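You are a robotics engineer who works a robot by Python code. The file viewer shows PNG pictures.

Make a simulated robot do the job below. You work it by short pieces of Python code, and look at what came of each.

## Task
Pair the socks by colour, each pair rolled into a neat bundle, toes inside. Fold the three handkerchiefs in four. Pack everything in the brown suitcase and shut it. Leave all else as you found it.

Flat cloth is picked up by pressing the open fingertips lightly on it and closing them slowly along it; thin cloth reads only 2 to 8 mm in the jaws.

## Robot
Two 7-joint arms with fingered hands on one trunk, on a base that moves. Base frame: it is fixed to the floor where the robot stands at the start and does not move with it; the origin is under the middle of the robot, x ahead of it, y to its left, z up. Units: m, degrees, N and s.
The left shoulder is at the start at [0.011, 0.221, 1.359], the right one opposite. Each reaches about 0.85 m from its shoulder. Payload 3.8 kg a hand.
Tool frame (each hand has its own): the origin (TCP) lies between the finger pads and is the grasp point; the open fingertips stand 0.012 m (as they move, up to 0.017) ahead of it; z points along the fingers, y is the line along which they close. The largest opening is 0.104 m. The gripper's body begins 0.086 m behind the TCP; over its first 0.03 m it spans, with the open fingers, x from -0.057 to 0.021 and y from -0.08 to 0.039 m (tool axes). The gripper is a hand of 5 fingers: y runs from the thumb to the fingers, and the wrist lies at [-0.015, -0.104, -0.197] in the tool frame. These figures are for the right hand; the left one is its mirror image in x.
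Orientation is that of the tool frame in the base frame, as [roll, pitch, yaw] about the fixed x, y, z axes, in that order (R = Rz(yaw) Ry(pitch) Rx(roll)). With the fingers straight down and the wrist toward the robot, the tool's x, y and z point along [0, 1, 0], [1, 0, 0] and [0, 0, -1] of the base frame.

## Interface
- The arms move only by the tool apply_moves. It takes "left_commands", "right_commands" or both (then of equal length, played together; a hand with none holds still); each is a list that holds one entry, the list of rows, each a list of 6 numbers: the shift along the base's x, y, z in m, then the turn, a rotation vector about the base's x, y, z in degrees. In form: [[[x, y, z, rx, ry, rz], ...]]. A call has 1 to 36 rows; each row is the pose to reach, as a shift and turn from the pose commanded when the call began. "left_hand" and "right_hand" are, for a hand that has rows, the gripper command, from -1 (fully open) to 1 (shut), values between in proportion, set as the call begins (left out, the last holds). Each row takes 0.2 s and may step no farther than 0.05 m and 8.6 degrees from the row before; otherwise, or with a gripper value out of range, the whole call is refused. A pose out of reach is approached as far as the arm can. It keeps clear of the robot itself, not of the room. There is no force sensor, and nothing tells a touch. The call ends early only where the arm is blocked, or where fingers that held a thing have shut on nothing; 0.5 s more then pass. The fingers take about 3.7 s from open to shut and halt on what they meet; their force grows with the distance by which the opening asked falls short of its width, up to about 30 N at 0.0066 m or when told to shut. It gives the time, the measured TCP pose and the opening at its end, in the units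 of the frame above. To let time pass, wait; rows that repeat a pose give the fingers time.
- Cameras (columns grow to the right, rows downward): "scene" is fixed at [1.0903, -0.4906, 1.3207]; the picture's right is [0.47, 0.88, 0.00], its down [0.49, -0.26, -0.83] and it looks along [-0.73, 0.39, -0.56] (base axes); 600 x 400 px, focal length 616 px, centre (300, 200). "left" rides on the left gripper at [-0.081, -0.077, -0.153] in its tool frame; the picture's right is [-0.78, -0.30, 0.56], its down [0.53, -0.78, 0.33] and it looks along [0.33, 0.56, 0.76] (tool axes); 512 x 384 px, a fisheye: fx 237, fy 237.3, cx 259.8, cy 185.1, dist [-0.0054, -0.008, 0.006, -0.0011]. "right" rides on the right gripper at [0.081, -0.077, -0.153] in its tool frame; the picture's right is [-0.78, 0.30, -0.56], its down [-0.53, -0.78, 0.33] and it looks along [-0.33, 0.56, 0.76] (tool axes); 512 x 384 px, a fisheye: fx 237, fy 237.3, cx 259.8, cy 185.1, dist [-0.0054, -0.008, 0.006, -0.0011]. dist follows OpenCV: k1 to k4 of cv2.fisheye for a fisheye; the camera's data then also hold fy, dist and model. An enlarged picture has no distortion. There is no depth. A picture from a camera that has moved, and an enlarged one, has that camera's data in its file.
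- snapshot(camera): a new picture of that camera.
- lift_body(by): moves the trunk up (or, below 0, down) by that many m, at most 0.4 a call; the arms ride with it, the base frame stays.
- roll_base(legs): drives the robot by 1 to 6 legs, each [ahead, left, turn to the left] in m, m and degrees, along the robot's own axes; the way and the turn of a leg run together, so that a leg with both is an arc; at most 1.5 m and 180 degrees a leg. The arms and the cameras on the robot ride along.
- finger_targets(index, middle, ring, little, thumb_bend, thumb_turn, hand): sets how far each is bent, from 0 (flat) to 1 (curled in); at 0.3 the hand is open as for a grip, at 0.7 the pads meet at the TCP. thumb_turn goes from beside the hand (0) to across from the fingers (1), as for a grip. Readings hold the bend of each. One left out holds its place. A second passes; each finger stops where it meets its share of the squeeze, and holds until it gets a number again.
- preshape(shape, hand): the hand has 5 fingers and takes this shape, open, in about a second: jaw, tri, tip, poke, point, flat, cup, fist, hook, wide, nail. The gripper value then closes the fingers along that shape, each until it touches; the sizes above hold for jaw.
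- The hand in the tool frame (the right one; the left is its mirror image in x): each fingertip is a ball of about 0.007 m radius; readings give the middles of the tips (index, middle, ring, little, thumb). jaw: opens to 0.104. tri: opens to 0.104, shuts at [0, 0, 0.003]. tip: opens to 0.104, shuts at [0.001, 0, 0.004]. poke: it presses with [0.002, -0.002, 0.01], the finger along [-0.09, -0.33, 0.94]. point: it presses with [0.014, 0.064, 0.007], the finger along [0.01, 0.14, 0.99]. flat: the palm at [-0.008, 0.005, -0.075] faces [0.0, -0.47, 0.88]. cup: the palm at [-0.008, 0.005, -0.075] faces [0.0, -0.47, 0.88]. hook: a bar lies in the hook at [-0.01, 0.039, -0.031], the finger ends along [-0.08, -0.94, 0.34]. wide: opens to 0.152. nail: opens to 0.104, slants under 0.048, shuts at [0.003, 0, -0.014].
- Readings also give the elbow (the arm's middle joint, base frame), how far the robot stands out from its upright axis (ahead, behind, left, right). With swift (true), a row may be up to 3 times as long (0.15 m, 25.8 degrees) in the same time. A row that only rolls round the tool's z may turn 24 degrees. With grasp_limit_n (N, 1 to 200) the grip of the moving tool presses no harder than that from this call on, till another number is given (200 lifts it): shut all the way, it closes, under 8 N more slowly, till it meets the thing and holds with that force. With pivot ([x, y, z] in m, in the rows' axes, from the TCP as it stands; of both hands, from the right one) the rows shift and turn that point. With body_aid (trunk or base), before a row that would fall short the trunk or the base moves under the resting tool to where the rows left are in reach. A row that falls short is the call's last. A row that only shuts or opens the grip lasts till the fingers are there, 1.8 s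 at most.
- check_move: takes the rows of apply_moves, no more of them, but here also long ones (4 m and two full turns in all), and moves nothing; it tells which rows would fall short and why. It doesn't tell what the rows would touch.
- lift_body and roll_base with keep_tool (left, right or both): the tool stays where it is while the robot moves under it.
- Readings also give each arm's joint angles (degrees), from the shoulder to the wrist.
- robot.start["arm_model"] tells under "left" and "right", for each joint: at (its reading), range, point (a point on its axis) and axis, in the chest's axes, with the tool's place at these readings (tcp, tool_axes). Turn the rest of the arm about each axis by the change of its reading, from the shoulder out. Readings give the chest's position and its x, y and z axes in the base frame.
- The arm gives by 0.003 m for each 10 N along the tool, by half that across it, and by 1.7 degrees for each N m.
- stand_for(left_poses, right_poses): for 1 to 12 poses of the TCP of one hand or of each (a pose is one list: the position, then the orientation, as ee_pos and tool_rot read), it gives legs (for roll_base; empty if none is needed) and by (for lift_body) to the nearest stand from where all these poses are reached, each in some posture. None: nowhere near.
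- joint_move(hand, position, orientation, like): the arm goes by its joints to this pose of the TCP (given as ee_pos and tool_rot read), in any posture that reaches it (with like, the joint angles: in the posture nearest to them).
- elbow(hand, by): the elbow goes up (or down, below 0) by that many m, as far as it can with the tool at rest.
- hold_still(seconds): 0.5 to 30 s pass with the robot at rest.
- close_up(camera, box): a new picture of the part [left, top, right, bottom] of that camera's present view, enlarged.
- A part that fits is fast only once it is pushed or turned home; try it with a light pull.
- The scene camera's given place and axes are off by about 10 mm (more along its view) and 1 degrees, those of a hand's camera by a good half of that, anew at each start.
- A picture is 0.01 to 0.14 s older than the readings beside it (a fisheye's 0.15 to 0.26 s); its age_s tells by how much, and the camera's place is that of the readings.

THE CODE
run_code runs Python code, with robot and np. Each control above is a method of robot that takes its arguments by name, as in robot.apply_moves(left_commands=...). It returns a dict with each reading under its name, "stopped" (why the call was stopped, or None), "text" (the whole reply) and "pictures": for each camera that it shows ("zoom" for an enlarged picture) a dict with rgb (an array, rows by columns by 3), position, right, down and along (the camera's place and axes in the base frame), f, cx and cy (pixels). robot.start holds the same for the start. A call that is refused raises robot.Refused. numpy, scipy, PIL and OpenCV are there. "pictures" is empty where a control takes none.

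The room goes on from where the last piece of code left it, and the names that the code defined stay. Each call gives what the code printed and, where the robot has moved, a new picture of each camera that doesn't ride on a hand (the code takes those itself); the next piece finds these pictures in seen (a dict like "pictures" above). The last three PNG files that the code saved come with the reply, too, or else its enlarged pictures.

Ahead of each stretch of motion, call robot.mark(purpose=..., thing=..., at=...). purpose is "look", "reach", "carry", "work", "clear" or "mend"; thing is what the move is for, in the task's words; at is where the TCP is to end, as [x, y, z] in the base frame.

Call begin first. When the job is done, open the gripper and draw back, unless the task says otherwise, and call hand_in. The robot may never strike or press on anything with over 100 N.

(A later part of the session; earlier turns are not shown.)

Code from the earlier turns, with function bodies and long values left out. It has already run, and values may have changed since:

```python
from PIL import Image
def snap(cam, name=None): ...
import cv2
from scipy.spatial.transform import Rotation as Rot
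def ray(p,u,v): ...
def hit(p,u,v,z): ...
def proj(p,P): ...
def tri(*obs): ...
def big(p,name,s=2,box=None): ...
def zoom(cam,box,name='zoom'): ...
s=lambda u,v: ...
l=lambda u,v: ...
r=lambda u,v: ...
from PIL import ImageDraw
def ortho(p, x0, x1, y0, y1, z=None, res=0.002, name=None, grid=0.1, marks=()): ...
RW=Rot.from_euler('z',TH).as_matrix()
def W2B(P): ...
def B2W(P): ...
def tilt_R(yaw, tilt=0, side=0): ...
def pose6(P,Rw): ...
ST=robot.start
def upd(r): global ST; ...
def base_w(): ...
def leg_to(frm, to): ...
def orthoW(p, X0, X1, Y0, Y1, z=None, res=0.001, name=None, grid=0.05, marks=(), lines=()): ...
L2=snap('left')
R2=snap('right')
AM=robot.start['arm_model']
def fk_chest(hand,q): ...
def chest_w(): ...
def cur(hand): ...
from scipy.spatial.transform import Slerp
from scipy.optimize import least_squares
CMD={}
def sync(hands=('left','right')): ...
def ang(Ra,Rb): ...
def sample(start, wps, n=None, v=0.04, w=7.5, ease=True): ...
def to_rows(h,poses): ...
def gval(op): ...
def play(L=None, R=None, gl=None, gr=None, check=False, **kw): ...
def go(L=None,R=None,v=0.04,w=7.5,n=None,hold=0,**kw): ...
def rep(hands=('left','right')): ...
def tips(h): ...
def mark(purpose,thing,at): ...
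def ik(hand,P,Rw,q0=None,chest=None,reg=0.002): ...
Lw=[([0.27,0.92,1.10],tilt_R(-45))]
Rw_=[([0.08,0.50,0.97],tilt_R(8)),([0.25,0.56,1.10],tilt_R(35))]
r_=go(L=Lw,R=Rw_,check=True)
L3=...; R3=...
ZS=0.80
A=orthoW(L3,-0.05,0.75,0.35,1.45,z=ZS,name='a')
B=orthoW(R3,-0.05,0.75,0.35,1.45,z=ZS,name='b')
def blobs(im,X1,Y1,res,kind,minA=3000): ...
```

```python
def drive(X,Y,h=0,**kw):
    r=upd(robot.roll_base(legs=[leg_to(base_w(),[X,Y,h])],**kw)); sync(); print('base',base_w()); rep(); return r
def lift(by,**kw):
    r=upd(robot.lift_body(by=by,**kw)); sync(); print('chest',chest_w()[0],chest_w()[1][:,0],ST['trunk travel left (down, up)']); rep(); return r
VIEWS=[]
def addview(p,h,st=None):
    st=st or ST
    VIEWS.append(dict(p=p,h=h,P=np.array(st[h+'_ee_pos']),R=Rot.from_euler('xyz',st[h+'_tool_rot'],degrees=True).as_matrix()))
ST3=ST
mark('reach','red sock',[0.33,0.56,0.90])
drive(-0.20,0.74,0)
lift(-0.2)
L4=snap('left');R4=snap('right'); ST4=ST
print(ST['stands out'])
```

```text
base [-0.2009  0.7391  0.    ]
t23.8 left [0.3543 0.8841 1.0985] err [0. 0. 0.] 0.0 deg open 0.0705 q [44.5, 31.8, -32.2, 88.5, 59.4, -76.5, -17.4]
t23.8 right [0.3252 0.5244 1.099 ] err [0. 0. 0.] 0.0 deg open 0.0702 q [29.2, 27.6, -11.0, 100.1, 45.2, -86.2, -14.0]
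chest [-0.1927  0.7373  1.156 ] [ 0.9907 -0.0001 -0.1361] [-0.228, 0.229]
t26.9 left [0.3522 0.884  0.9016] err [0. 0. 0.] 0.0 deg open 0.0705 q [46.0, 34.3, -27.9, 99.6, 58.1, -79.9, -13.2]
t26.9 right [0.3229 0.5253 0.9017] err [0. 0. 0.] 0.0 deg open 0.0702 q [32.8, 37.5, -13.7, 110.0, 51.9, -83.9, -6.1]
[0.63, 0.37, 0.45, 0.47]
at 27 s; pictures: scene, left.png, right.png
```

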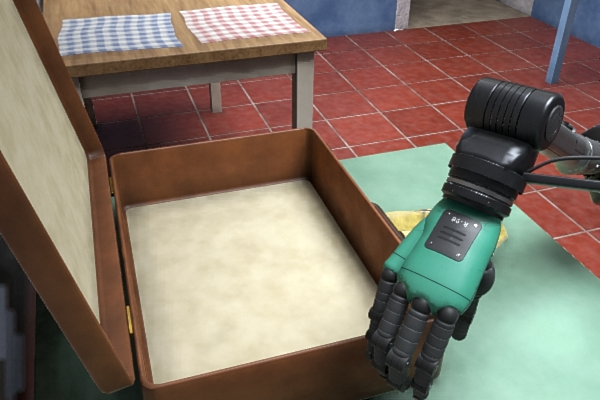

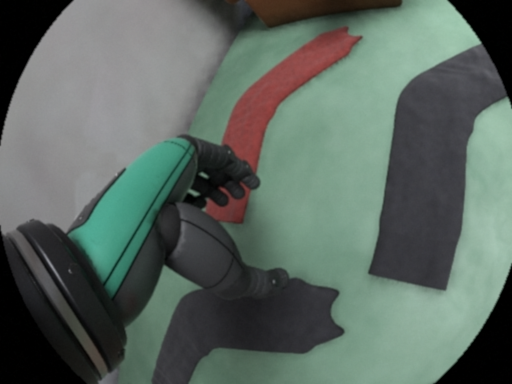

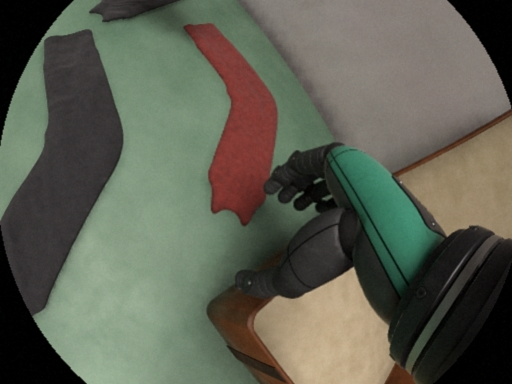

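```python
from scipy.spatial import cKDTree
CAL={'left':np.zeros(6),'right':np.zeros(6),'scene':np.zeros(6)}
def fixp(p,c):
    q=dict(p); M=np.array([p['right'],p['down'],p['along']]).T
    U,_,Vt=np.linalg.svd(M); M=U@Vt
    M2=M@Rot.from_rotvec(c[3:]).as_matrix()
    q['position']=np.array(p['position'])+M@c[:3]; q['right'],q['down'],q['along']=M2.T; return q
def rays(p,uv):
    uv=np.asarray(uv,float)
    if p.get('model')=='fisheye':
        x=(uv[:,0]-p['cx'])/p['f']; y=(uv[:,1]-p['cy'])/p['fy']; td=np.hypot(x,y)+1e-12; th=td.copy(); k=p['dist']
        for _ in range(8): th=td/(1+k[0]*th**2+k[1]*th**4+k[2]*th**6+k[3]*th**8)
        d=np.c_[x*np.sin(th)/td,y*np.sin(th)/td,np.cos(th)]
    else:
        d=np.c_[(uv[:,0]-p['cx'])/p['f'],(uv[:,1]-p['cy'])/p['f'],np.ones(len(uv))]; d/=np.linalg.norm(d,axis=1)[:,None]
    return d@np.array([p['right'],p['down'],p['along']])
def hitsW(p,uv,z):
    d=rays(p,uv); o=np.array(p['position']); return B2W(o+d*((z-o[2])/d[:,2])[:,None])
def edgepts(p):
    # sock/table borders in the raw picture, sub-pixel by upsampling
    im=cv2.resize(p['rgb'],None,fx=3,fy=3,interpolation=cv2.INTER_CUBIC); f=cv2.GaussianBlur(im,(0,0),1.5).astype(float)
    r,g,b=f[...,0],f[...,1],f[...,2]
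    e=g-r
    loc=cv2.dilate(cv2.GaussianBlur(g,(0,0),2),np.ones((21,21))); lo=cv2.erode(cv2.GaussianBlur(g,(0,0),2),np.ones((21,21)))
    m=(g<(loc+lo)/2).astype(np.uint8)
    ed=(m-cv2.erode(m,np.ones((3,3))))>0
    ed&=(loc-lo>35)&(cv2.dilate(e,np.ones((21,21)))>15)
    v,u=np.nonzero(ed); return np.c_[(u+0.5)/3-0.5,(v+0.5)/3-0.5]
A=orthoW(L3,-0.05,0.75,0.35,1.45,z=ZS); B=orthoW(R3,-0.05,0.75,0.35,1.45,z=ZS)
tmpl=[c for k in ('red','dark') for c in blobs(B,0.75,1.45,0.001,k) if 34000<cv2.contourArea((c*1000).astype(np.float32))<39000]
print(len(tmpl)); T=cKDTree(np.vstack(tmpl))
views=[(L2,'left'),(R2,'right'),(L3,'left'),(R3,'right'),(L4,'left'),(R4,'right')]
EP=[]
for p,h in views:
    uv=edgepts(p); W=hitsW(p,uv,ZS); d,_=T.query(W[:,:2]); 
    dist=np.linalg.norm(W-B2W(p['position']),axis=1); rad=np.hypot(uv[:,0]-260,uv[:,1]-185)
    k=(d<0.028)&(dist<0.62)&(rad<255); EP.append(uv[k]); print(k.sum())
def allW(x): return [hitsW(fixp(p,x[0:6] if h=='left' else x[6:12]),uv,x[12])[:,:2]+(x[13:15] if i>=4 else 0) for i,((p,h),uv) in enumerate(zip(views,EP))]
x=np.r_[np.zeros(12),0.80,0,0]
for it,thr in enumerate([0.025,0.02,0.012,0.008,0.006,0.004,0.004,0.003,0.003]):
    Ws=allW(x); prs=[]
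    for i in range(len(Ws)):
        for j in range(len(Ws)):
            if i==j: continue
            t=cKDTree(Ws[j]); sub=np.arange(0,len(Ws[i]),12); d,k=t.query(Ws[i][sub]); ok=d<thr
            _,nb=t.query(Ws[j][k[ok]],12); Q=Ws[j][nb]; Q=Q-Q.mean(1,keepdims=True); nrm=np.linalg.svd(Q)[2][:,1,:] if ok.sum() else np.zeros((0,2))
            prs.append((i,j,sub[ok],k[ok],nrm))
    def f(x):
        Ws=allW(x); r=np.concatenate([((Ws[i][a]-Ws[j][b])*n).sum(1) for i,j,a,b,n in prs])/0.001/8
        return np.r_[r,x[0:3]/0.004,x[3:6]/0.009,x[6:9]/0.004,x[9:12]/0.009,x[13:15]/0.002]
    s_=least_squares(f,x,loss='soft_l1',f_scale=0.25,x_scale=0.005); x=s_.x
    print(it,len(s_.fun),np.std(s_.fun[:-14])*8,x)
```

```text
4
4497
1798
4986
3400
5850
4213
0 7717 4.223407745598327 [ 0.0003  0.0042  0.0012 -0.0055  0.0019 -0.0006  0.0011  0.0005 -0.0094 -0.0042 -0.0016  0.0007  0.8035  0.0013 -0.0016]
1 7598 2.9879594476529348 [ 0.0003  0.0043  0.0014 -0.0069  0.0027 -0.0008  0.0012  0.0009 -0.0102 -0.0048 -0.002   0.0012  0.8037  0.0012 -0.0017]
2 7343 1.9386470529197113 [ 0.0003  0.004   0.0014 -0.0078  0.0026 -0.0007  0.0014  0.001  -0.0102 -0.0049 -0.0024  0.0012  0.8037  0.0012 -0.0017]
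3 7148 1.4858010862860176 [ 0.0003  0.0036  0.0015 -0.0085  0.0024 -0.0006  0.0018  0.0009 -0.0102 -0.0047 -0.003   0.0008  0.8037  0.0012 -0.0016]
4 7012 1.222777028545957 [ 0.0003  0.003   0.0015 -0.0094  0.0023 -0.0007  0.0025  0.001  -0.01   -0.0042 -0.0039  0.0003  0.8037  0.0012 -0.0014]
5 6803 0.9426251580460768 [ 0.0003  0.0026  0.0015 -0.0099  0.0022 -0.001   0.0032  0.0012 -0.0099 -0.0035 -0.0048 -0.0003  0.8037  0.0012 -0.0012]
6 6791 0.9263647767662782 [ 0.0003  0.0024  0.0015 -0.0101  0.0021 -0.0011  0.0035  0.0012 -0.0099 -0.0033 -0.0051 -0.0006  0.8037  0.0012 -0.0012]
7 6643 0.7964151488072674 [ 0.0003  0.0022  0.0014 -0.0101  0.0017 -0.0012  0.0038  0.0012 -0.01   -0.003  -0.0053 -0.0007  0.8039  0.0013 -0.0012]
8 6626 0.7818518527050415 [ 0.0003  0.0023  0.0013 -0.0099  0.0015 -0.0013  0.0038  0.0012 -0.0101 -0.003  -0.0052 -0.0008  0.8039  0.0013 -0.0013]
at 27 s; pictures: none, as the robot has not moved
```

```python
CAL['left']=x[0:6].copy(); CAL['right']=x[6:12].copy()
def snapc(cam,name=None): return fixp(snap(cam,name),CAL[cam])
def zoomc(cam,box,name='zoom'): return fixp(zoom(cam,box,name),CAL[cam])
def draw(p,pts,name,col=(255,0,255),rad=0.007,s=1,im=None):
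    I=im or Image.fromarray(p['rgb']).resize((int(p['rgb'].shape[1]*s),int(p['rgb'].shape[0]*s)),Image.BICUBIC); d=ImageDraw.Draw(I)
    for P in pts:
        B_=W2B(P); u,v=(proj(p,B_)+0.5)*s; r=rad*p['f']*s/np.linalg.norm(B_-p['position']); d.ellipse([u-r,v-r,u+r,v+r],outline=col)
    I.save(name+'.png'); return I
for h,box,nm in (('left',[170,130,330,310],'a'),('right',[210,140,370,320],'b')):
    z=zoom(h,box); I=draw(z,tips(h),nm,col=(255,255,0),s=1.5); draw(fixp(z,CAL[h]),tips(h),nm,s=1.5,im=I)
ZS=0.804; ZT=0.798
B=orthoW(fixp(R3,CAL['right']),-0.05,0.75,0.35,1.45,z=ZS,name='c')
SOCK={}
for k in ('red','dark'):
    for c in blobs(B,0.75,1.45,0.001,k):
        if 33000<cv2.contourArea((c*1000).astype(np.float32))<40000:
            nm=k+('_far' if c[:,0].mean()>0.33 else '_near'); SOCK[nm]=c
            print(nm,cv2.approxPolyDP((c*1000).astype(np.float32),4,True)[:,0,:].astype(int).tolist())
def icp(a,b):
    t=cKDTree(b); R_=np.eye(2); tt=b.mean(0)-a.mean(0)
    for _ in range(60):
        d,k=t.query(a@R_.T+tt); q=b[k]; H=(a-a.mean(0)).T@(q-q.mean(0)); U,_,Vt=np.linalg.svd(H); R_=Vt.T@U.T; tt=q.mean(0)-R_@a.mean(0)
    return R_,tt,d.mean()
for k in ('red','dark'):
    R_,tt,e=icp(SOCK[k+'_far'],SOCK[k+'_near']); print(k,np.degrees(np.arctan2(R_[1,0],R_[0,0])),tt,e)
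```

```text
red_near [[226, 1302], [158, 1304], [150, 1294], [158, 1131], [146, 1095], [39, 1003], [21, 964], [43, 951], [51, 927], [101, 939], [216, 1034], [245, 1070], [252, 1098], [248, 1175], [232, 1293]]
red_far [[530, 905], [464, 896], [452, 887], [468, 729], [458, 693], [363, 601], [343, 558], [345, 552], [368, 543], [374, 520], [424, 534], [533, 638], [559, 675], [565, 701], [561, 753]]
dark_near [[269, 900], [197, 896], [191, 835], [192, 736], [175, 698], [69, 623], [43, 584], [44, 574], [63, 567], [68, 539], [120, 549], [239, 634], [274, 673], [282, 710], [283, 781], [275, 892]]
dark_far [[535, 1264], [498, 1267], [485, 1276], [467, 1263], [453, 1185], [450, 1127], [434, 1083], [412, 1060], [313, 1008], [283, 969], [302, 949], [305, 926], [346, 928], [438, 973], [491, 1008], [520, 1035], [534, 1085], [542, 1182], [541, 1257]]
red -3.313503849815513 [-0.3523  0.4309] 0.0013041120668098132
dark 5.445418976476805 [-0.1467 -0.4106] 0.0013127362822924957
at 27 s; pictures: zoom.png, b.png, c.png
```

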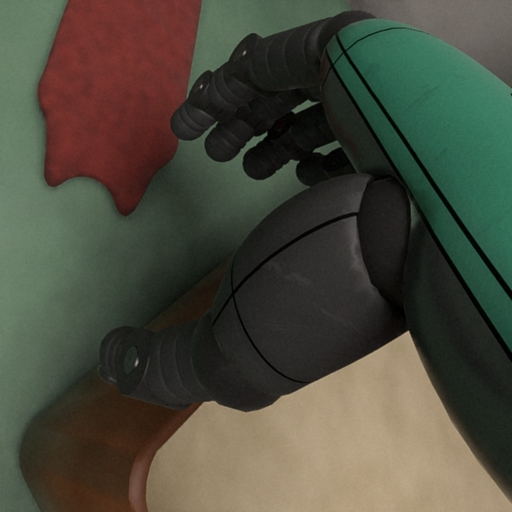

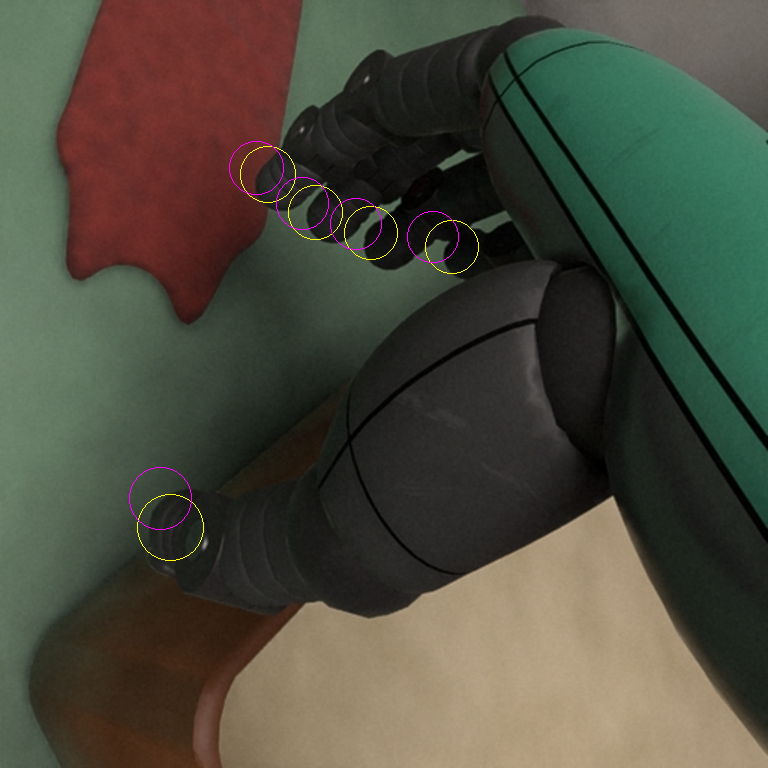

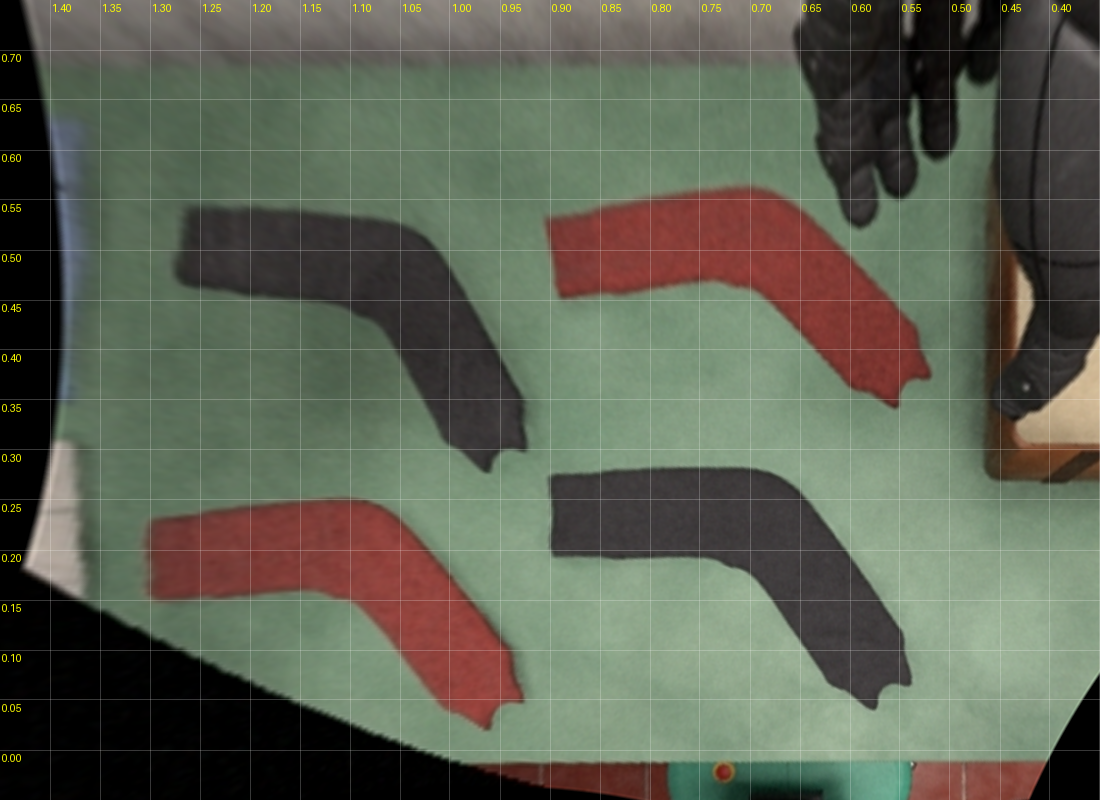

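```python
zfl=zoom('left',[170,130,330,310],'z1'); zfr=zoom('right',[210,140,370,320],'z2')
for z,h,nm in ((zfl,'left','a'),(zfr,'right','b')):
    q=dict(z); q['rgb']=(255*(z['rgb']/255.)**0.6).astype(np.uint8)
    draw(q,tips(h),nm,col=(255,255,0),s=2); print(h,(proj(z,W2B(tips(h)))+0.5)*2)
```

```text
left [[540.2134 298.1759]
 [467.4684 347.667 ]
 [386.5099 381.681 ]
 [278.2208 401.3563]
 [666.3418 795.4103]]
right [[357.3011 233.1421]
 [420.5536 282.9338]
 [494.4123 310.3755]
 [602.8649 329.1685]
 [227.1312 703.1822]]
at 27 s; pictures: z2.png, a.png, b.png
```

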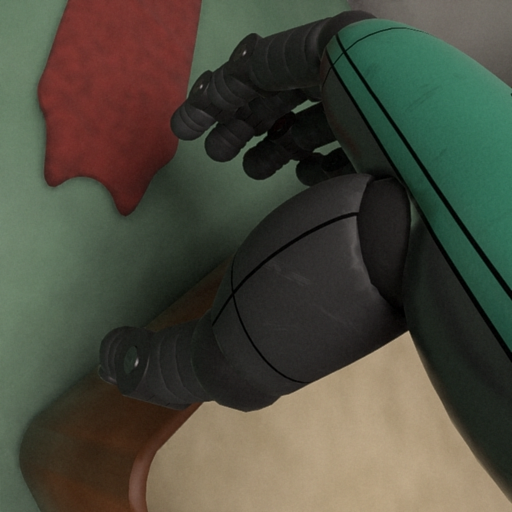

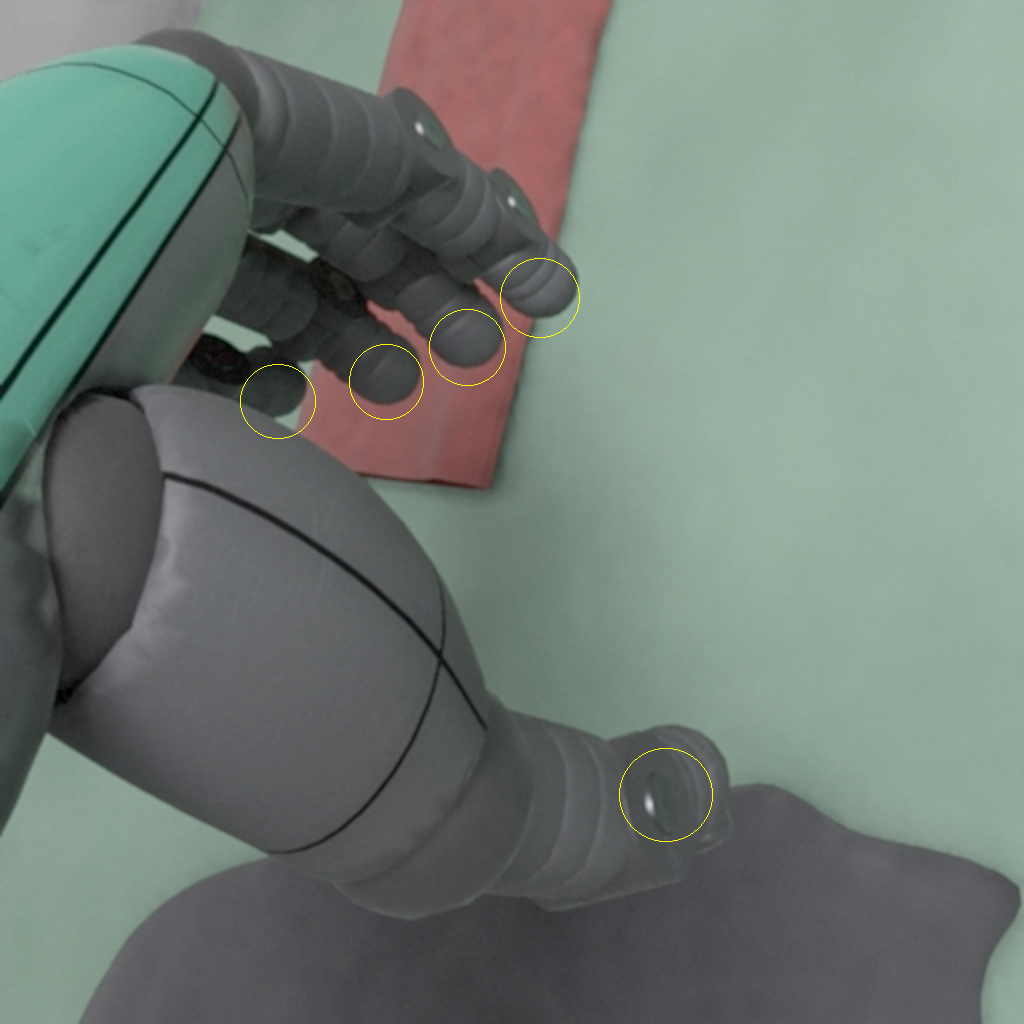

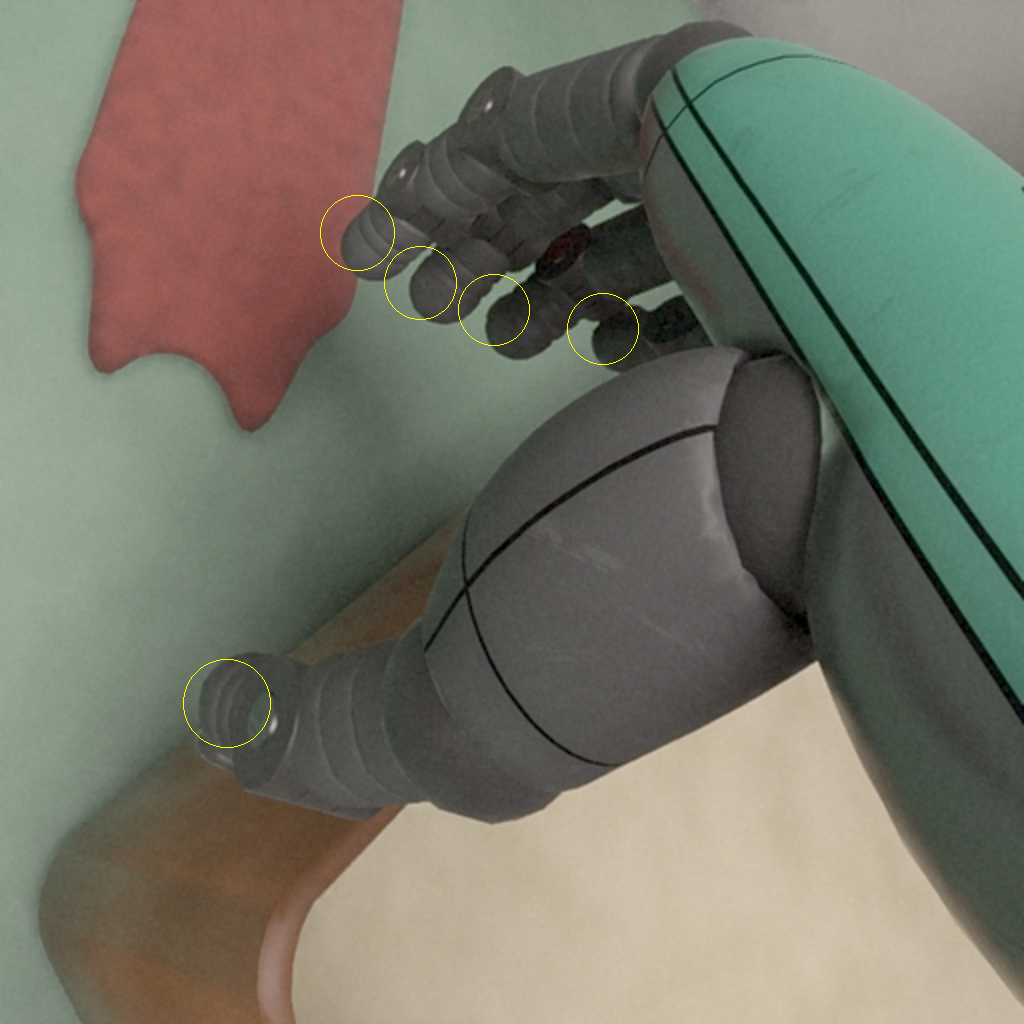

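```python
obsL=np.array([[543,283],[467,333],[386,369],[273,384],[681,775]])/2-0.5
obsR=np.array([[376,246],[445,289],[521,324],[625,340],[243,703]])/2-0.5
tL=W2B(tips('left')); tR=W2B(tips('right'))
def allW(x):
    out=[]
    for i,((p,h),uv) in enumerate(zip(views,EP)):
        q=fixp(p,x[0:6] if h=='left' else x[6:12]); q['position']=q['position']+x[13+3*i:16+3*i]+(x[31:34] if h=='left' else x[34:37])
        out.append(hitsW(q,uv,x[12])[:,:2])
    return out
x=np.r_[np.zeros(12),0.803,np.zeros(24)]
for it,thr in enumerate([0.025,0.015,0.008,0.006,0.004,0.003,0.003]):
    Ws=allW(x); prs=[]
    for i in range(len(Ws)):
        for j in range(len(Ws)):
            if i==j: continue
            t=cKDTree(Ws[j]); sub=np.arange(0,len(Ws[i]),16); d,k=t.query(Ws[i][sub]); ok=d<thr
            _,nb=t.query(Ws[j][k[ok]],12); Q=Ws[j][nb]; Q=Q-Q.mean(1,keepdims=True); nrm=np.linalg.svd(Q)[2][:,1,:] if ok.sum() else np.zeros((0,2))
            prs.append((i,j,sub[ok],k[ok],nrm))
    def f(x):
        Ws=allW(x); r=np.concatenate([((Ws[i][a]-Ws[j][b])*n).sum(1) for i,j,a,b,n in prs])/0.001
        r=np.sign(r)*np.sqrt(2*(np.sqrt(1+r**2)-1))/6
        ft=np.r_[(proj(fixp(zfl,x[0:6]),tL)-obsL).ravel(),(proj(fixp(zfr,x[6:12]),tR)-obsR).ravel()]/3
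        return np.r_[r,ft,x[0:3]/0.004,x[3:6]/0.009,x[6:9]/0.004,x[9:12]/0.009,x[13:31]/0.0015,x[31:37]/0.0025]
    s_=least_squares(f,x,x_scale=0.005); x=s_.x
print(np.std(s_.fun[:-56])*6, s_.fun[-56:-36]); print(x[:6],x[6:12],x[12]); print(x[13:].reshape(-1,3)@RW)
```

```text
0.5819783389579044 [ 0.1457 -0.5935  0.4519 -0.5635  0.2348 -0.832   0.7457 -0.0338 -1.2759  1.4443  0.3171 -0.5469 -0.8393  0.4644 -1.3663 -0.8394 -0.7866 -0.3482
  1.6564  0.6583]
[-0.0014  0.0003  0.0033 -0.0144  0.0034 -0.0017] [-0.0027 -0.0017 -0.0029  0.0004 -0.0061 -0.0018] 0.8026494947839485
[[ 0.0002  0.0013 -0.0006]
 [ 0.0001  0.0013  0.0001]
 [-0.0005 -0.     -0.    ]
 [-0.0008 -0.0013  0.0004]
 [ 0.0001 -0.0006 -0.0003]
 [ 0.001  -0.0006  0.0005]
 [-0.0006  0.0019 -0.0027]
 [ 0.0006 -0.0019  0.0027]]
at 27 s; pictures: none, as the robot has not moved
```

```python
CAL['left']=x[0:6].copy(); CAL['right']=x[6:12].copy()
OFF={'left':x[31:34].copy(),'right':x[34:37].copy(),'scene':np.zeros(3)}   # base axes
def fixc(p,cam):
    q=fixp(p,CAL[cam]); q['position']=q['position']+OFF[cam]; return q
def snapc(cam,name=None): return fixc(snap(cam,name),cam)
def zoomc(cam,box,name='zoom'): return fixc(zoom(cam,box,name),cam)
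ZS=0.8026; ZT=0.797
B=orthoW(fixc(R3,'right'),-0.05,0.75,0.35,1.45,z=ZS)
for k in ('red','dark'):
    for c in blobs(B,0.75,1.45,0.001,k):
        if 33000<cv2.contourArea((c*1000).astype(np.float32))<40000:
            nm=k+('_far' if c[:,0].mean()>0.33 else '_near'); SOCK[nm]=c
            print(nm,cv2.approxPolyDP((c*1000).astype(np.float32),4,True)[:,0,:].astype(int).tolist())
mark('reach','red sock',[0.385,0.562,0.83])
lift(-0.09,keep_tool='both')
print(ST['stands out'])
for yaw in (-82,-70,-60):
    print(yaw,ik('left',[0.497,0.853,0.81],tilt_R(yaw)))
print(ik('right',[0.385,0.562,0.81],tilt_R(40)))
go(L=[([0.497,0.853,0.835],tilt_R(-72)),([0.497,0.853,0.805],tilt_R(-72))],R=[([0.386,0.562,0.88],tilt_R(40)),([0.386,0.562,0.805],tilt_R(40))],check=True);
```

```text
red_near [[223, 1304], [158, 1305], [150, 1295], [158, 1131], [146, 1096], [42, 1007], [23, 966], [47, 950], [53, 929], [106, 944], [216, 1036], [244, 1069], [252, 1102], [248, 1175], [232, 1293]]
red_far [[530, 908], [464, 900], [451, 891], [467, 733], [456, 696], [360, 601], [344, 559], [369, 548], [375, 526], [425, 541], [534, 646], [558, 682], [563, 704], [559, 762]]
dark_near [[271, 902], [230, 898], [210, 903], [197, 898], [192, 735], [169, 695], [67, 622], [45, 582], [68, 568], [68, 546], [124, 555], [228, 629], [270, 669], [281, 699], [283, 773]]
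dark_far [[534, 1267], [508, 1267], [486, 1278], [467, 1267], [451, 1189], [449, 1131], [433, 1086], [411, 1063], [313, 1010], [292, 985], [283, 967], [302, 951], [305, 929], [356, 935], [476, 1000], [518, 1038], [533, 1090], [530, 1106], [537, 1139], [539, 1260]]
chest [-0.156   0.7376  1.0583] [ 0.9653 -0.0002 -0.2609] [-0.138, 0.319]
t28.9 left [0.353  0.8847 0.9006] err [0. 0. 0.] 0.0 deg open 0.0705 q [60.5, 35.1, -23.0, 108.5, 63.0, -93.8, -5.1]
t28.9 right [0.3231 0.5252 0.9012] err [0. 0. 0.] 0.0 deg open 0.0702 q [49.0, 39.1, -9.2, 118.3, 58.8, -98.7, 1.5]
[0.63, 0.37, 0.46, 0.48]
-82 (array([ 88.4,   7.2, -28.7,  27.9,  65.4, -87.5, -73.8]), np.float64(0.0), np.float64(0.0))
-70 (array([ 80.4,  12.6, -30.3,  45.9,  64.5, -83.5, -55.8]), np.float64(0.0), np.float64(0.0))
-60 (array([ 76.3,  15.5, -31.4,  55.4,  61.5, -79.9, -42.4]), np.float64(0.0), np.float64(0.0))
(array([ 48.9,  32. , -19.2, 102.5,  52.5, -85.3, -11.1]), np.float64(0.0), np.float64(0.0))
every row is in reach
left fingertips at the last pose, as now bent (base frame): [[1.066, -0.42, 0.8], [1.069, -0.437, 0.8], [1.07, -0.453, 0.804], [1.072, -0.468, 0.817], [1.151, -0.413, 0.801]]
right fingertips at the last pose, as now bent (base frame): [[0.865, -0.299, 0.8], [0.85, -0.308, 0.8], [0.837, -0.317, 0.804], [0.825, -0.325, 0.817], [0.816, -0.229, 0.801]]
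at 29 s; pictures: scene
```

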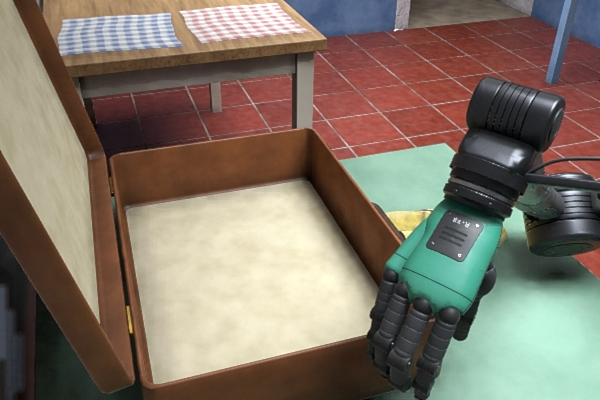

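```python
def armpts(h,q=None,chest=None):
    c,Rc=chest or chest_w(); _,_,pts=fk_chest(h,ST[h+'_joint angles'] if q is None else q); return np.array([c+Rc@p for p in pts])[[1,3,5]]
print(armpts('right'),B2W(ST['right_elbow']))
q=ik('right',[0.385,0.565,0.81],tilt_R(40))[0]; print(armpts('right',q))
PL=np.array([0.496,0.857,0.0]); PR=np.array([0.387,0.567,0.0]); Z=np.array([0,0,1.])
RL=tilt_R(-76); RR=tilt_R(40)
if armpts('right',q)[1,2]>0.97:
    mark('reach','red sock',PR+Z*0.825)
    go(L=[(PL+Z*0.86,RL),(PL+Z*0.826,RL)],R=[(PR+Z*0.87,RR),(PR+Z*0.824,RR)],v=0.03)
    print(B2W(ST['right_elbow']))
    a=zoomc('left',[150,110,350,330],'a'); b=zoomc('right',[170,110,370,330],'b')
```

```text
[[-0.1174  0.5167  1.0482]
 [ 0.0348  0.3362  0.8738]
 [ 0.244   0.4553  1.0985]] [0.0345 0.3353 0.8741]
[[-0.1174  0.5167  1.0482]
 [ 0.0472  0.3716  0.8531]
 [ 0.3147  0.4864  1.007 ]]
at 29 s; pictures: none, as the robot has not moved
```

```python
print(B2W(ST['left_elbow']))
def swivel_scan(h,P,Rw,chest=None):
    c,Rc=chest or chest_w(); out=[]; q=np.array(ST[h+'_joint angles'],float)
    rg=np.array(AM[h]['range'])
    for ez in np.arange(0.85,1.3,0.05):
        def f(q):
            a,b,pts=fk_chest(h,q); return np.r_[(c+Rc@a-P)*10,Rot.from_matrix(Rc@b@Rw.T).as_rotvec()*2,((c+Rc@pts[3])[2]-ez)*1]
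        s_=least_squares(f,np.clip(q,rg[:,0]+1.1,rg[:,1]-1.1),bounds=(rg[:,0]+1,rg[:,1]-1)); q=s_.x
        print('%.2f'%ez,q.round(0),armpts(h,q,chest)[1].round(3),'%.4f'%(np.linalg.norm(s_.fun[:6])/10))
swivel_scan('right',PR+Z*0.81,RR); swivel_scan('left',PL+Z*0.81,RL)
```

```text
[0.0761 1.1171 0.8949]
0.85 [ 49.  30. -19. 102.  51. -86. -12.] [0.049 0.378 0.85 ] 0.0000
0.90 [ 57.  44. -35. 102.  62. -75.  -4.] [0.051 0.327 0.9  ] 0.0000
0.95 [ 70.  53. -53. 102.  71. -65.   1.] [0.053 0.299 0.95 ] 0.0000
1.00 [ 87.  57. -75. 102.  78. -55.   4.] [0.057 0.286 1.   ] 0.0000
1.05 [107.  58. -99. 102.  86. -46.   5.] [0.062 0.284 1.05 ] 0.0000
1.10 [ 125.   54. -122.  102.   95.  -36.    5.] [0.067 0.294 1.1  ] 0.0000
1.15 [ 139.   46. -141.  102.  109.  -25.    1.] [0.074 0.318 1.15 ] 0.0000
1.20 [ 142.   43. -146.  102.  115.  -22.   -2.] [0.076 0.329 1.164] 0.0003
1.25 [ 142.   43. -146.  102.  115.  -22.   -2.] [0.076 0.329 1.165] 0.0007
0.85 [ 79.   0.   0.  42.  36. -94. -70.] [0.158 0.96  0.946] 0.0026
0.90 [ 80.   0.   0.  41.  36. -94. -70.] [0.159 0.96  0.949] 0.0014
0.95 [ 80.   0.   0.  39.  36. -94. -70.] [0.16  0.96  0.953] 0.0001
1.00 [ 93.  19. -66.  39. 100. -75. -63.] [0.163 1.03  1.   ] 0.0000
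1.05 [ 107.   20. -107.   39.  139.  -64.  -69.] [0.167 1.033 1.05 ] 0.0000
1.10 [ 115.   17. -130.   40.  163.  -61.  -76.] [0.168 1.021 1.077] 0.0005
1.15 [ 115.   17. -131.   41.  163.  -60.  -76.] [0.168 1.022 1.079] 0.0014
1.20 [ 115.   17. -131.   42.  163.  -59.  -76.] [0.167 1.024 1.08 ] 0.0024
1.25 [ 116.   17. -131.   42.  163.  -59.  -75.] [0.166 1.025 1.082] 0.0032
at 29 s; pictures: none, as the robot has not moved
```

```python
def elbow(h,by):
    r=upd(robot.elbow(hand=h,by=by)); print(h,'elbow',B2W(ST[h+'_elbow']),ST[h+'_joint angles']); return r
mark('reach','red sock',PR+Z*0.825)
elbow('right',0.17); elbow('left',0.10); rep()
Lw=[(PL+Z*0.86,RL),(PL+Z*0.826,RL)]; Rw_=[(PR+Z*0.87,RR),(PR+Z*0.824,RR)]
r_=go(L=Lw,R=Rw_,v=0.03,check=True)
if 'fall short' not in r_['text']:
    go(L=Lw,R=Rw_,v=0.03)
    print(B2W(ST['right_elbow']),B2W(ST['left_elbow']))
    a=zoomc('left',[150,110,350,330],'a'); b=zoomc('right',[170,110,370,330],'b')
```

```text
right elbow [-0.004   0.2454  1.0412] [97.8, 72.9, -73.0, 118.3, 84.8, -63.5, 13.2]
left elbow [0.0624 1.185  0.9961] [84.4, 55.5, -56.7, 108.6, 82.1, -71.5, 2.1]
t32.4 left [0.3531 0.8847 0.8994] err [ 0.0001  0.     -0.0012] 0.1 deg open 0.0705 q [84.4, 55.5, -56.7, 108.6, 82.1, -71.5, 2.1]
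t32.4 right [0.3243 0.5248 0.8995] err [ 0.0012 -0.0004 -0.0017] 0.4 deg open 0.0702 q [97.6, 72.8, -72.9, 118.2, 84.7, -63.5, 13.2]
every row is in reach
left fingertips at the last pose, as now bent (base frame): [[1.07, -0.417, 0.821], [1.072, -0.434, 0.821], [1.072, -0.45, 0.825], [1.073, -0.465, 0.838], [1.156, -0.416, 0.822]]
right fingertips at the last pose, as now bent (base frame): [[0.87, -0.301, 0.819], [0.855, -0.309, 0.819], [0.842, -0.318, 0.823], [0.83, -0.327, 0.836], [0.821, -0.231, 0.82]]
t34.4 left [0.496  0.8567 0.8248] err [ 0.     -0.0003 -0.0012] 0.3 deg open 0.0705 q [91.9, 18.5, -58.3, 40.0, 92.9, -78.5, -61.5]
t34.4 right [0.3883 0.5667 0.8224] err [ 0.0013 -0.0003 -0.0016] 0.2 deg open 0.0702 q [90.3, 57.7, -76.2, 102.3, 79.8, -55.9, 4.4]
[0.0588 0.2847 1.0079] [0.164  1.0276 0.9969]
at 34 s; pictures: scene, a.png, b.png
```

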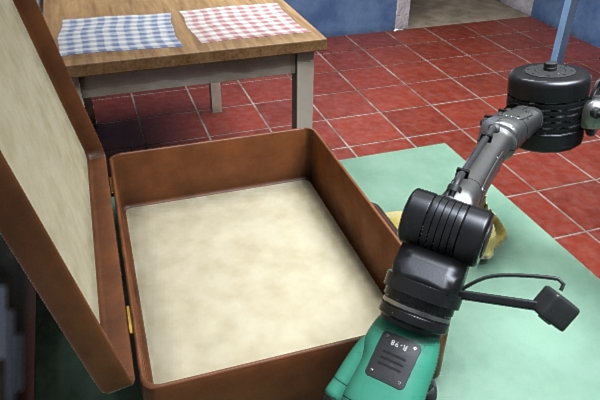

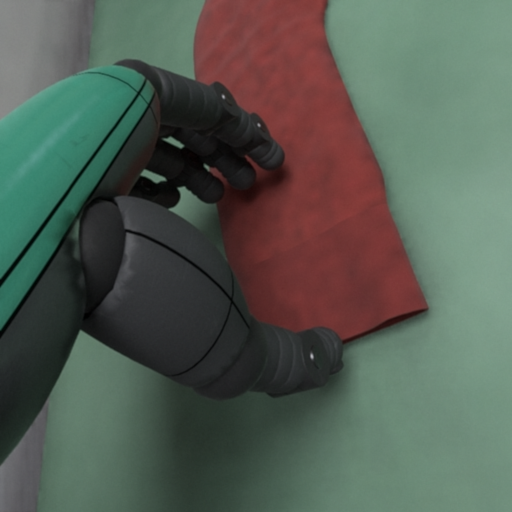

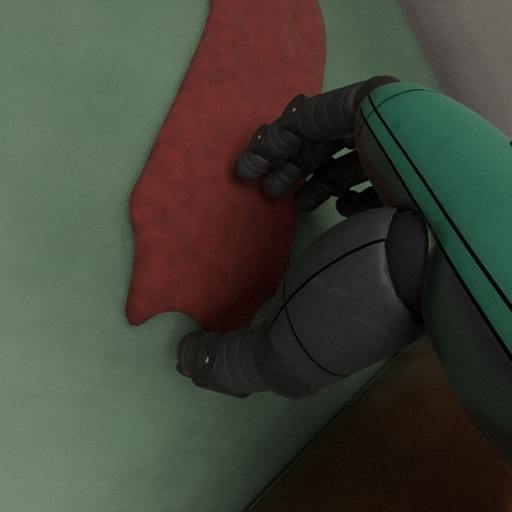

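```python
def ft(h): print(h,'tips',np.array(ST[h+'_fingertips']).round(4).tolist(),ST[h+'_bend'],'z',tips(h)[:,2].round(4))
ft('left');ft('right')
go(L=[(PL+Z*0.813,RL)],R=[(PR+Z*0.809,RR)],n=3)
ft('left');ft('right')
a=zoomc('left',[150,110,350,330],'a'); b=zoomc('right',[170,110,370,330],'b')
```

```text
left tips [[-0.0067, 0.0416, 0.0041], [0.0105, 0.0418, 0.0041], [0.0265, 0.0427, -0.0003], [0.0418, 0.0437, -0.0126], [0.0001, -0.0428, 0.0026]] [0.43, 0.43, 0.43, 0.44, 0.44, 0.99] z [0.8206 0.8206 0.825  0.8373 0.8223]
right tips [[0.0056, 0.042, 0.004], [-0.0109, 0.0412, 0.0044], [-0.026, 0.0427, 0.0], [-0.0423, 0.0441, -0.0129], [-0.0001, -0.0433, 0.0032]] [0.43, 0.43, 0.43, 0.44, 0.43, 0.99] z [0.8183 0.8179 0.8224 0.8353 0.8193]
t35.4 left [0.4959 0.8569 0.814 ] err [-0.0001 -0.0001  0.001 ] 0.2 deg open 0.0702 q [90.7, 18.4, -58.1, 39.7, 92.6, -77.5, -62.3]
t35.4 right [0.388  0.5667 0.8083] err [ 0.001  -0.0003 -0.0007] 0.2 deg open 0.0702 q [88.7, 57.7, -76.6, 102.0, 78.7, -54.2, 4.2]
left tips [[-0.0067, 0.0416, 0.0041], [0.0105, 0.0418, 0.0041], [0.0265, 0.0427, -0.0003], [0.0418, 0.0437, -0.0126], [0.0001, -0.0428, 0.0026]] [0.43, 0.43, 0.43, 0.44, 0.44, 0.99] z [0.81   0.81   0.8144 0.8267 0.8113]
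right tips [[0.0056, 0.042, 0.004], [-0.0109, 0.0412, 0.0044], [-0.026, 0.0427, 0.0], [-0.0423, 0.0441, -0.0129], [-0.0001, -0.0433, 0.0032]] [0.43, 0.43, 0.43, 0.44, 0.43, 0.99] z [0.8044 0.804  0.8084 0.8214 0.805 ]
at 35 s; pictures: scene, a.png, b.png
```

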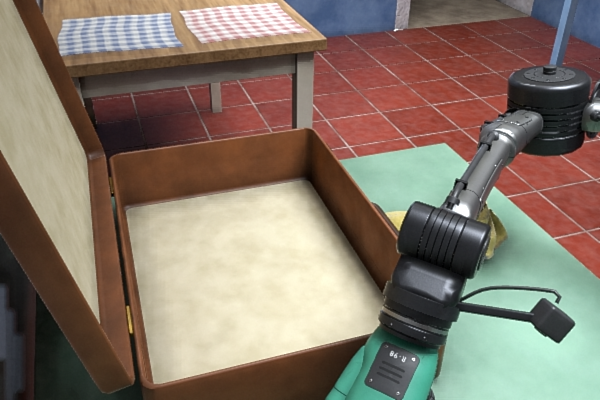

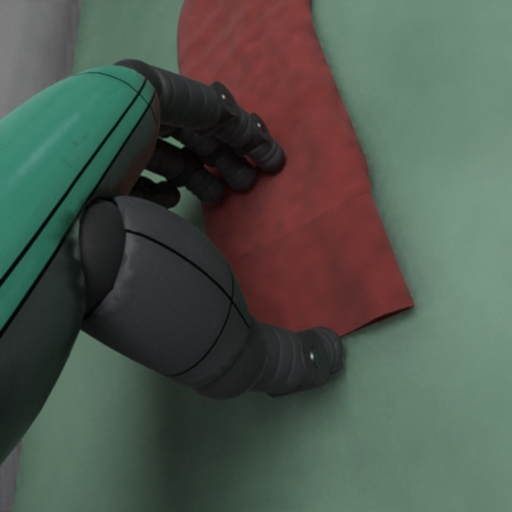

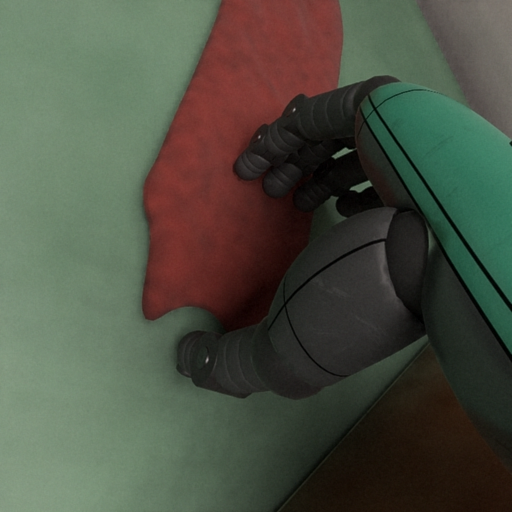

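```python
go(L=[(PL+Z*0.811,RL)],R=[(PR+Z*0.806,RR)],n=2)
ft('left');ft('right')
mark('work','red sock',PR+Z*0.806)
go(L=[CMD['left']],R=[CMD['right']],n=4,gl=gval(0.035),gr=gval(0.035))
ft('left');ft('right')
a=zoomc('left',[150,110,350,330],'a'); b=zoomc('right',[170,110,370,330],'b')
```

```text
t36.3 left [0.4959 0.8565 0.8137] err [-0.0001 -0.0005  0.0027] 0.4 deg open 0.0696 q [90.6, 18.3, -58.0, 39.6, 92.7, -77.3, -62.4]
t36.3 right [0.388  0.5671 0.8076] err [0.001  0.0001 0.0016] 0.6 deg open 0.0705 q [88.5, 57.8, -76.6, 102.1, 78.4, -53.7, 4.3]
left tips [[-0.0067, 0.0416, 0.0041], [0.0105, 0.0418, 0.0041], [0.0265, 0.0427, -0.0003], [0.0418, 0.0437, -0.0126], [0.0001, -0.0428, 0.0026]] [0.43, 0.43, 0.43, 0.44, 0.43, 0.99] z [0.8098 0.8099 0.8143 0.8267 0.8109]
right tips [[0.0056, 0.042, 0.004], [-0.0109, 0.0412, 0.0044], [-0.026, 0.0427, 0.0], [-0.0423, 0.0441, -0.0129], [-0.0001, -0.0433, 0.0032]] [0.43, 0.43, 0.43, 0.44, 0.43, 0.99] z [0.8039 0.8036 0.8081 0.821  0.804 ]
t38.4 left [0.4959 0.856  0.8134] err [-0.0001 -0.001   0.0024] 0.3 deg open 0.0171 q [90.7, 18.2, -58.0, 39.4, 92.7, -77.4, -62.4]
t38.4 right [0.3878 0.5677 0.8079] err [0.0008 0.0007 0.0019] 0.4 deg open 0.0171 q [88.5, 57.6, -76.6, 102.0, 78.5, -53.8, 4.3]
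left tips [[-0.0064, 0.013, 0.0038], [0.0103, 0.0148, 0.0024], [0.0268, 0.0101, -0.0003], [0.0428, 0.0118, -0.0124], [-0.0003, -0.0145, 0.0022]] [0.66, 0.64, 0.68, 0.67, 0.63, 1.0] z [0.8096 0.8111 0.8138 0.8259 0.8111]
right tips [[0.0061, 0.013, 0.003], [-0.0106, 0.0159, 0.0031], [-0.0272, 0.0101, 0.0013], [-0.0434, 0.0122, -0.0119], [0.0001, -0.0134, 0.0017]] [0.67, 0.64, 0.68, 0.68, 0.64, 1.0] z [0.805  0.8049 0.8067 0.82   0.8061]
at 38 s; pictures: scene, a.png, b.png
```

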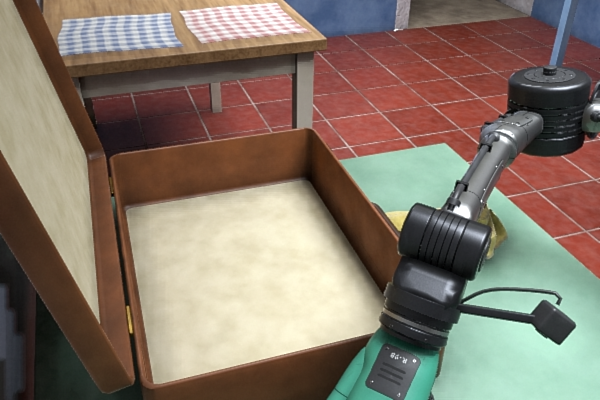

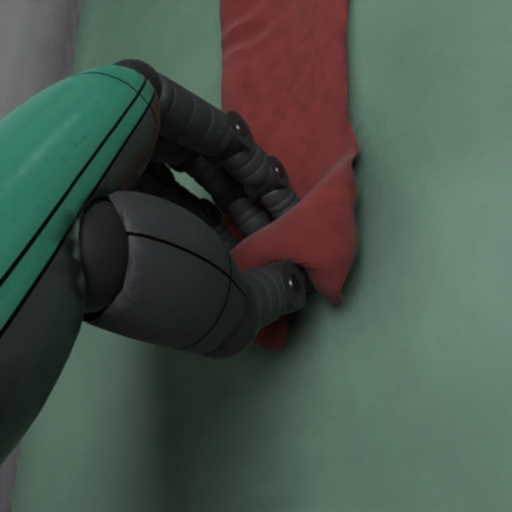

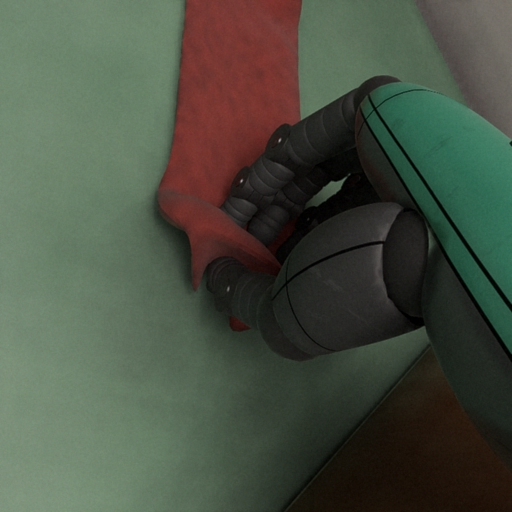

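```python
go(L=[(PL+Z*0.812,RL)],R=[(PR+Z*0.807,RR)],n=2,gl=1,gr=1)
ft('left');ft('right')
a=snapc('left'); b=snapc('right')
orthoW(b,0.2,0.7,0.45,1.0,z=ZS,name='c',res=0.0007,lines=[SOCK['red_far']])
```

```text
t39.5 left [0.496  0.8558 0.8127] err [-0.     -0.0012  0.0007] 0.1 deg open 0.007 q [90.7, 18.1, -58.1, 39.4, 92.6, -77.4, -62.3]
t39.5 right [0.388  0.5677 0.8079] err [0.001  0.0007 0.0009] 0.4 deg open 0.0058 q [88.6, 57.6, -76.6, 102.0, 78.6, -53.9, 4.3]
left tips [[-0.0149, 0.0098, 0.0033], [0.01, 0.0075, 0.0008], [0.0271, 0.0069, 0.0011], [0.0436, 0.0091, -0.0129], [-0.0039, -0.001, -0.0014]] [0.67, 0.7, 0.7, 0.7, 0.69, 1.0] z [0.8094 0.8119 0.8116 0.8256 0.8141]
right tips [[0.0124, 0.0082, 0.0033], [-0.0111, 0.0073, 0.0022], [-0.0265, 0.0048, 0.001], [-0.0435, 0.0087, -0.0111], [0.0025, -0.0024, -0.0008]] [0.69, 0.7, 0.7, 0.7, 0.68, 1.0] z [0.8046 0.8057 0.8069 0.819  0.8087]
at 40 s; pictures: scene, left.png, right.png, c.png
```

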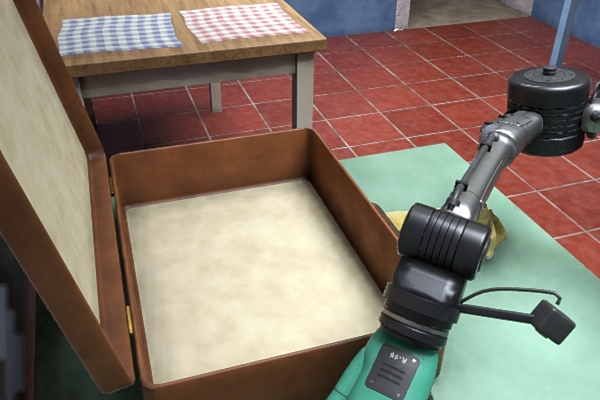

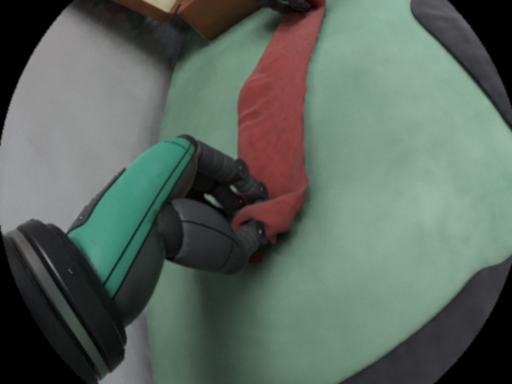

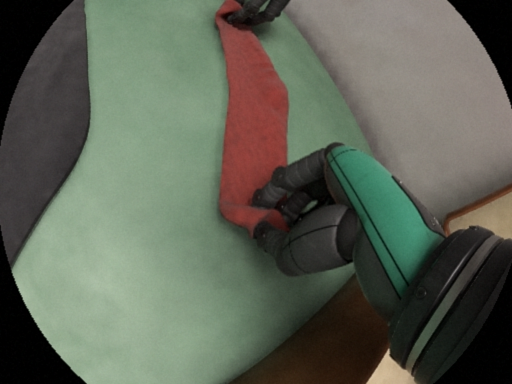

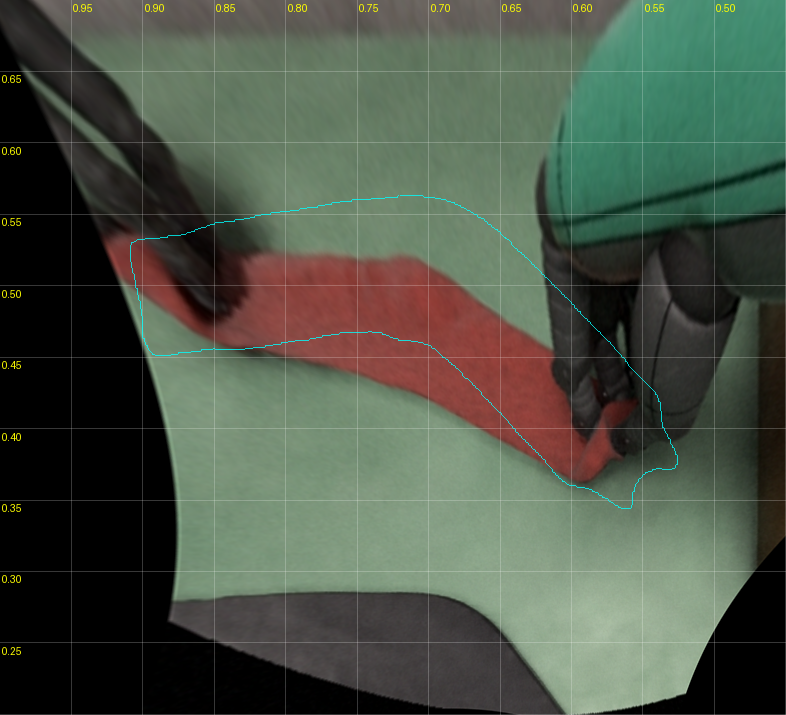

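```python
def xf(R2,t2):
    R3=np.eye(3); R3[:2,:2]=R2; return R3,np.r_[t2,0]
Rr,tr=xf(*icp(SOCK['red_far'],SOCK['red_near'])[:2])
GL=np.array([0.503,0.830,0]); GR=np.array([0.408,0.584,0])
TL=Rr@GL+tr; TR=Rr@GR+tr; print(TL,TR)
dB=np.array([-0.17,0.39,0])
mark('carry','red sock',TR+Z*0.82)
go(L=[(GL+Z*0.88,RL),(TL-dB+Z*0.93,Rr@RL)],R=[(GR+Z*0.875,RR),(TR-dB+Z*0.925,Rr@RR)],v=0.025)
print(B2W(ST['right_elbow']),B2W(ST['left_elbow']))
a=snapc('left'); b=snapc('right')
```

```text
[0.1987 1.2271 0.    ] [0.0903 0.9867 0.    ]
t42.3 left [0.3685 0.8373 0.9289] err [-0.0002  0.0002 -0.0011] 0.4 deg open 0.002 q [90.5, 39.4, -56.1, 88.1, 97.8, -83.2, -33.3]
t42.3 right [0.2608 0.5963 0.9233] err [ 0.0005 -0.0004 -0.0017] 0.1 deg open 0.0009 q [100.6, 69.7, -70.9, 131.3, 82.6, -68.5, 26.8]
[0.0111 0.2528 1.047 ] [0.1203 1.1252 1.003 ]
at 42 s; pictures: scene, left.png, right.png
```

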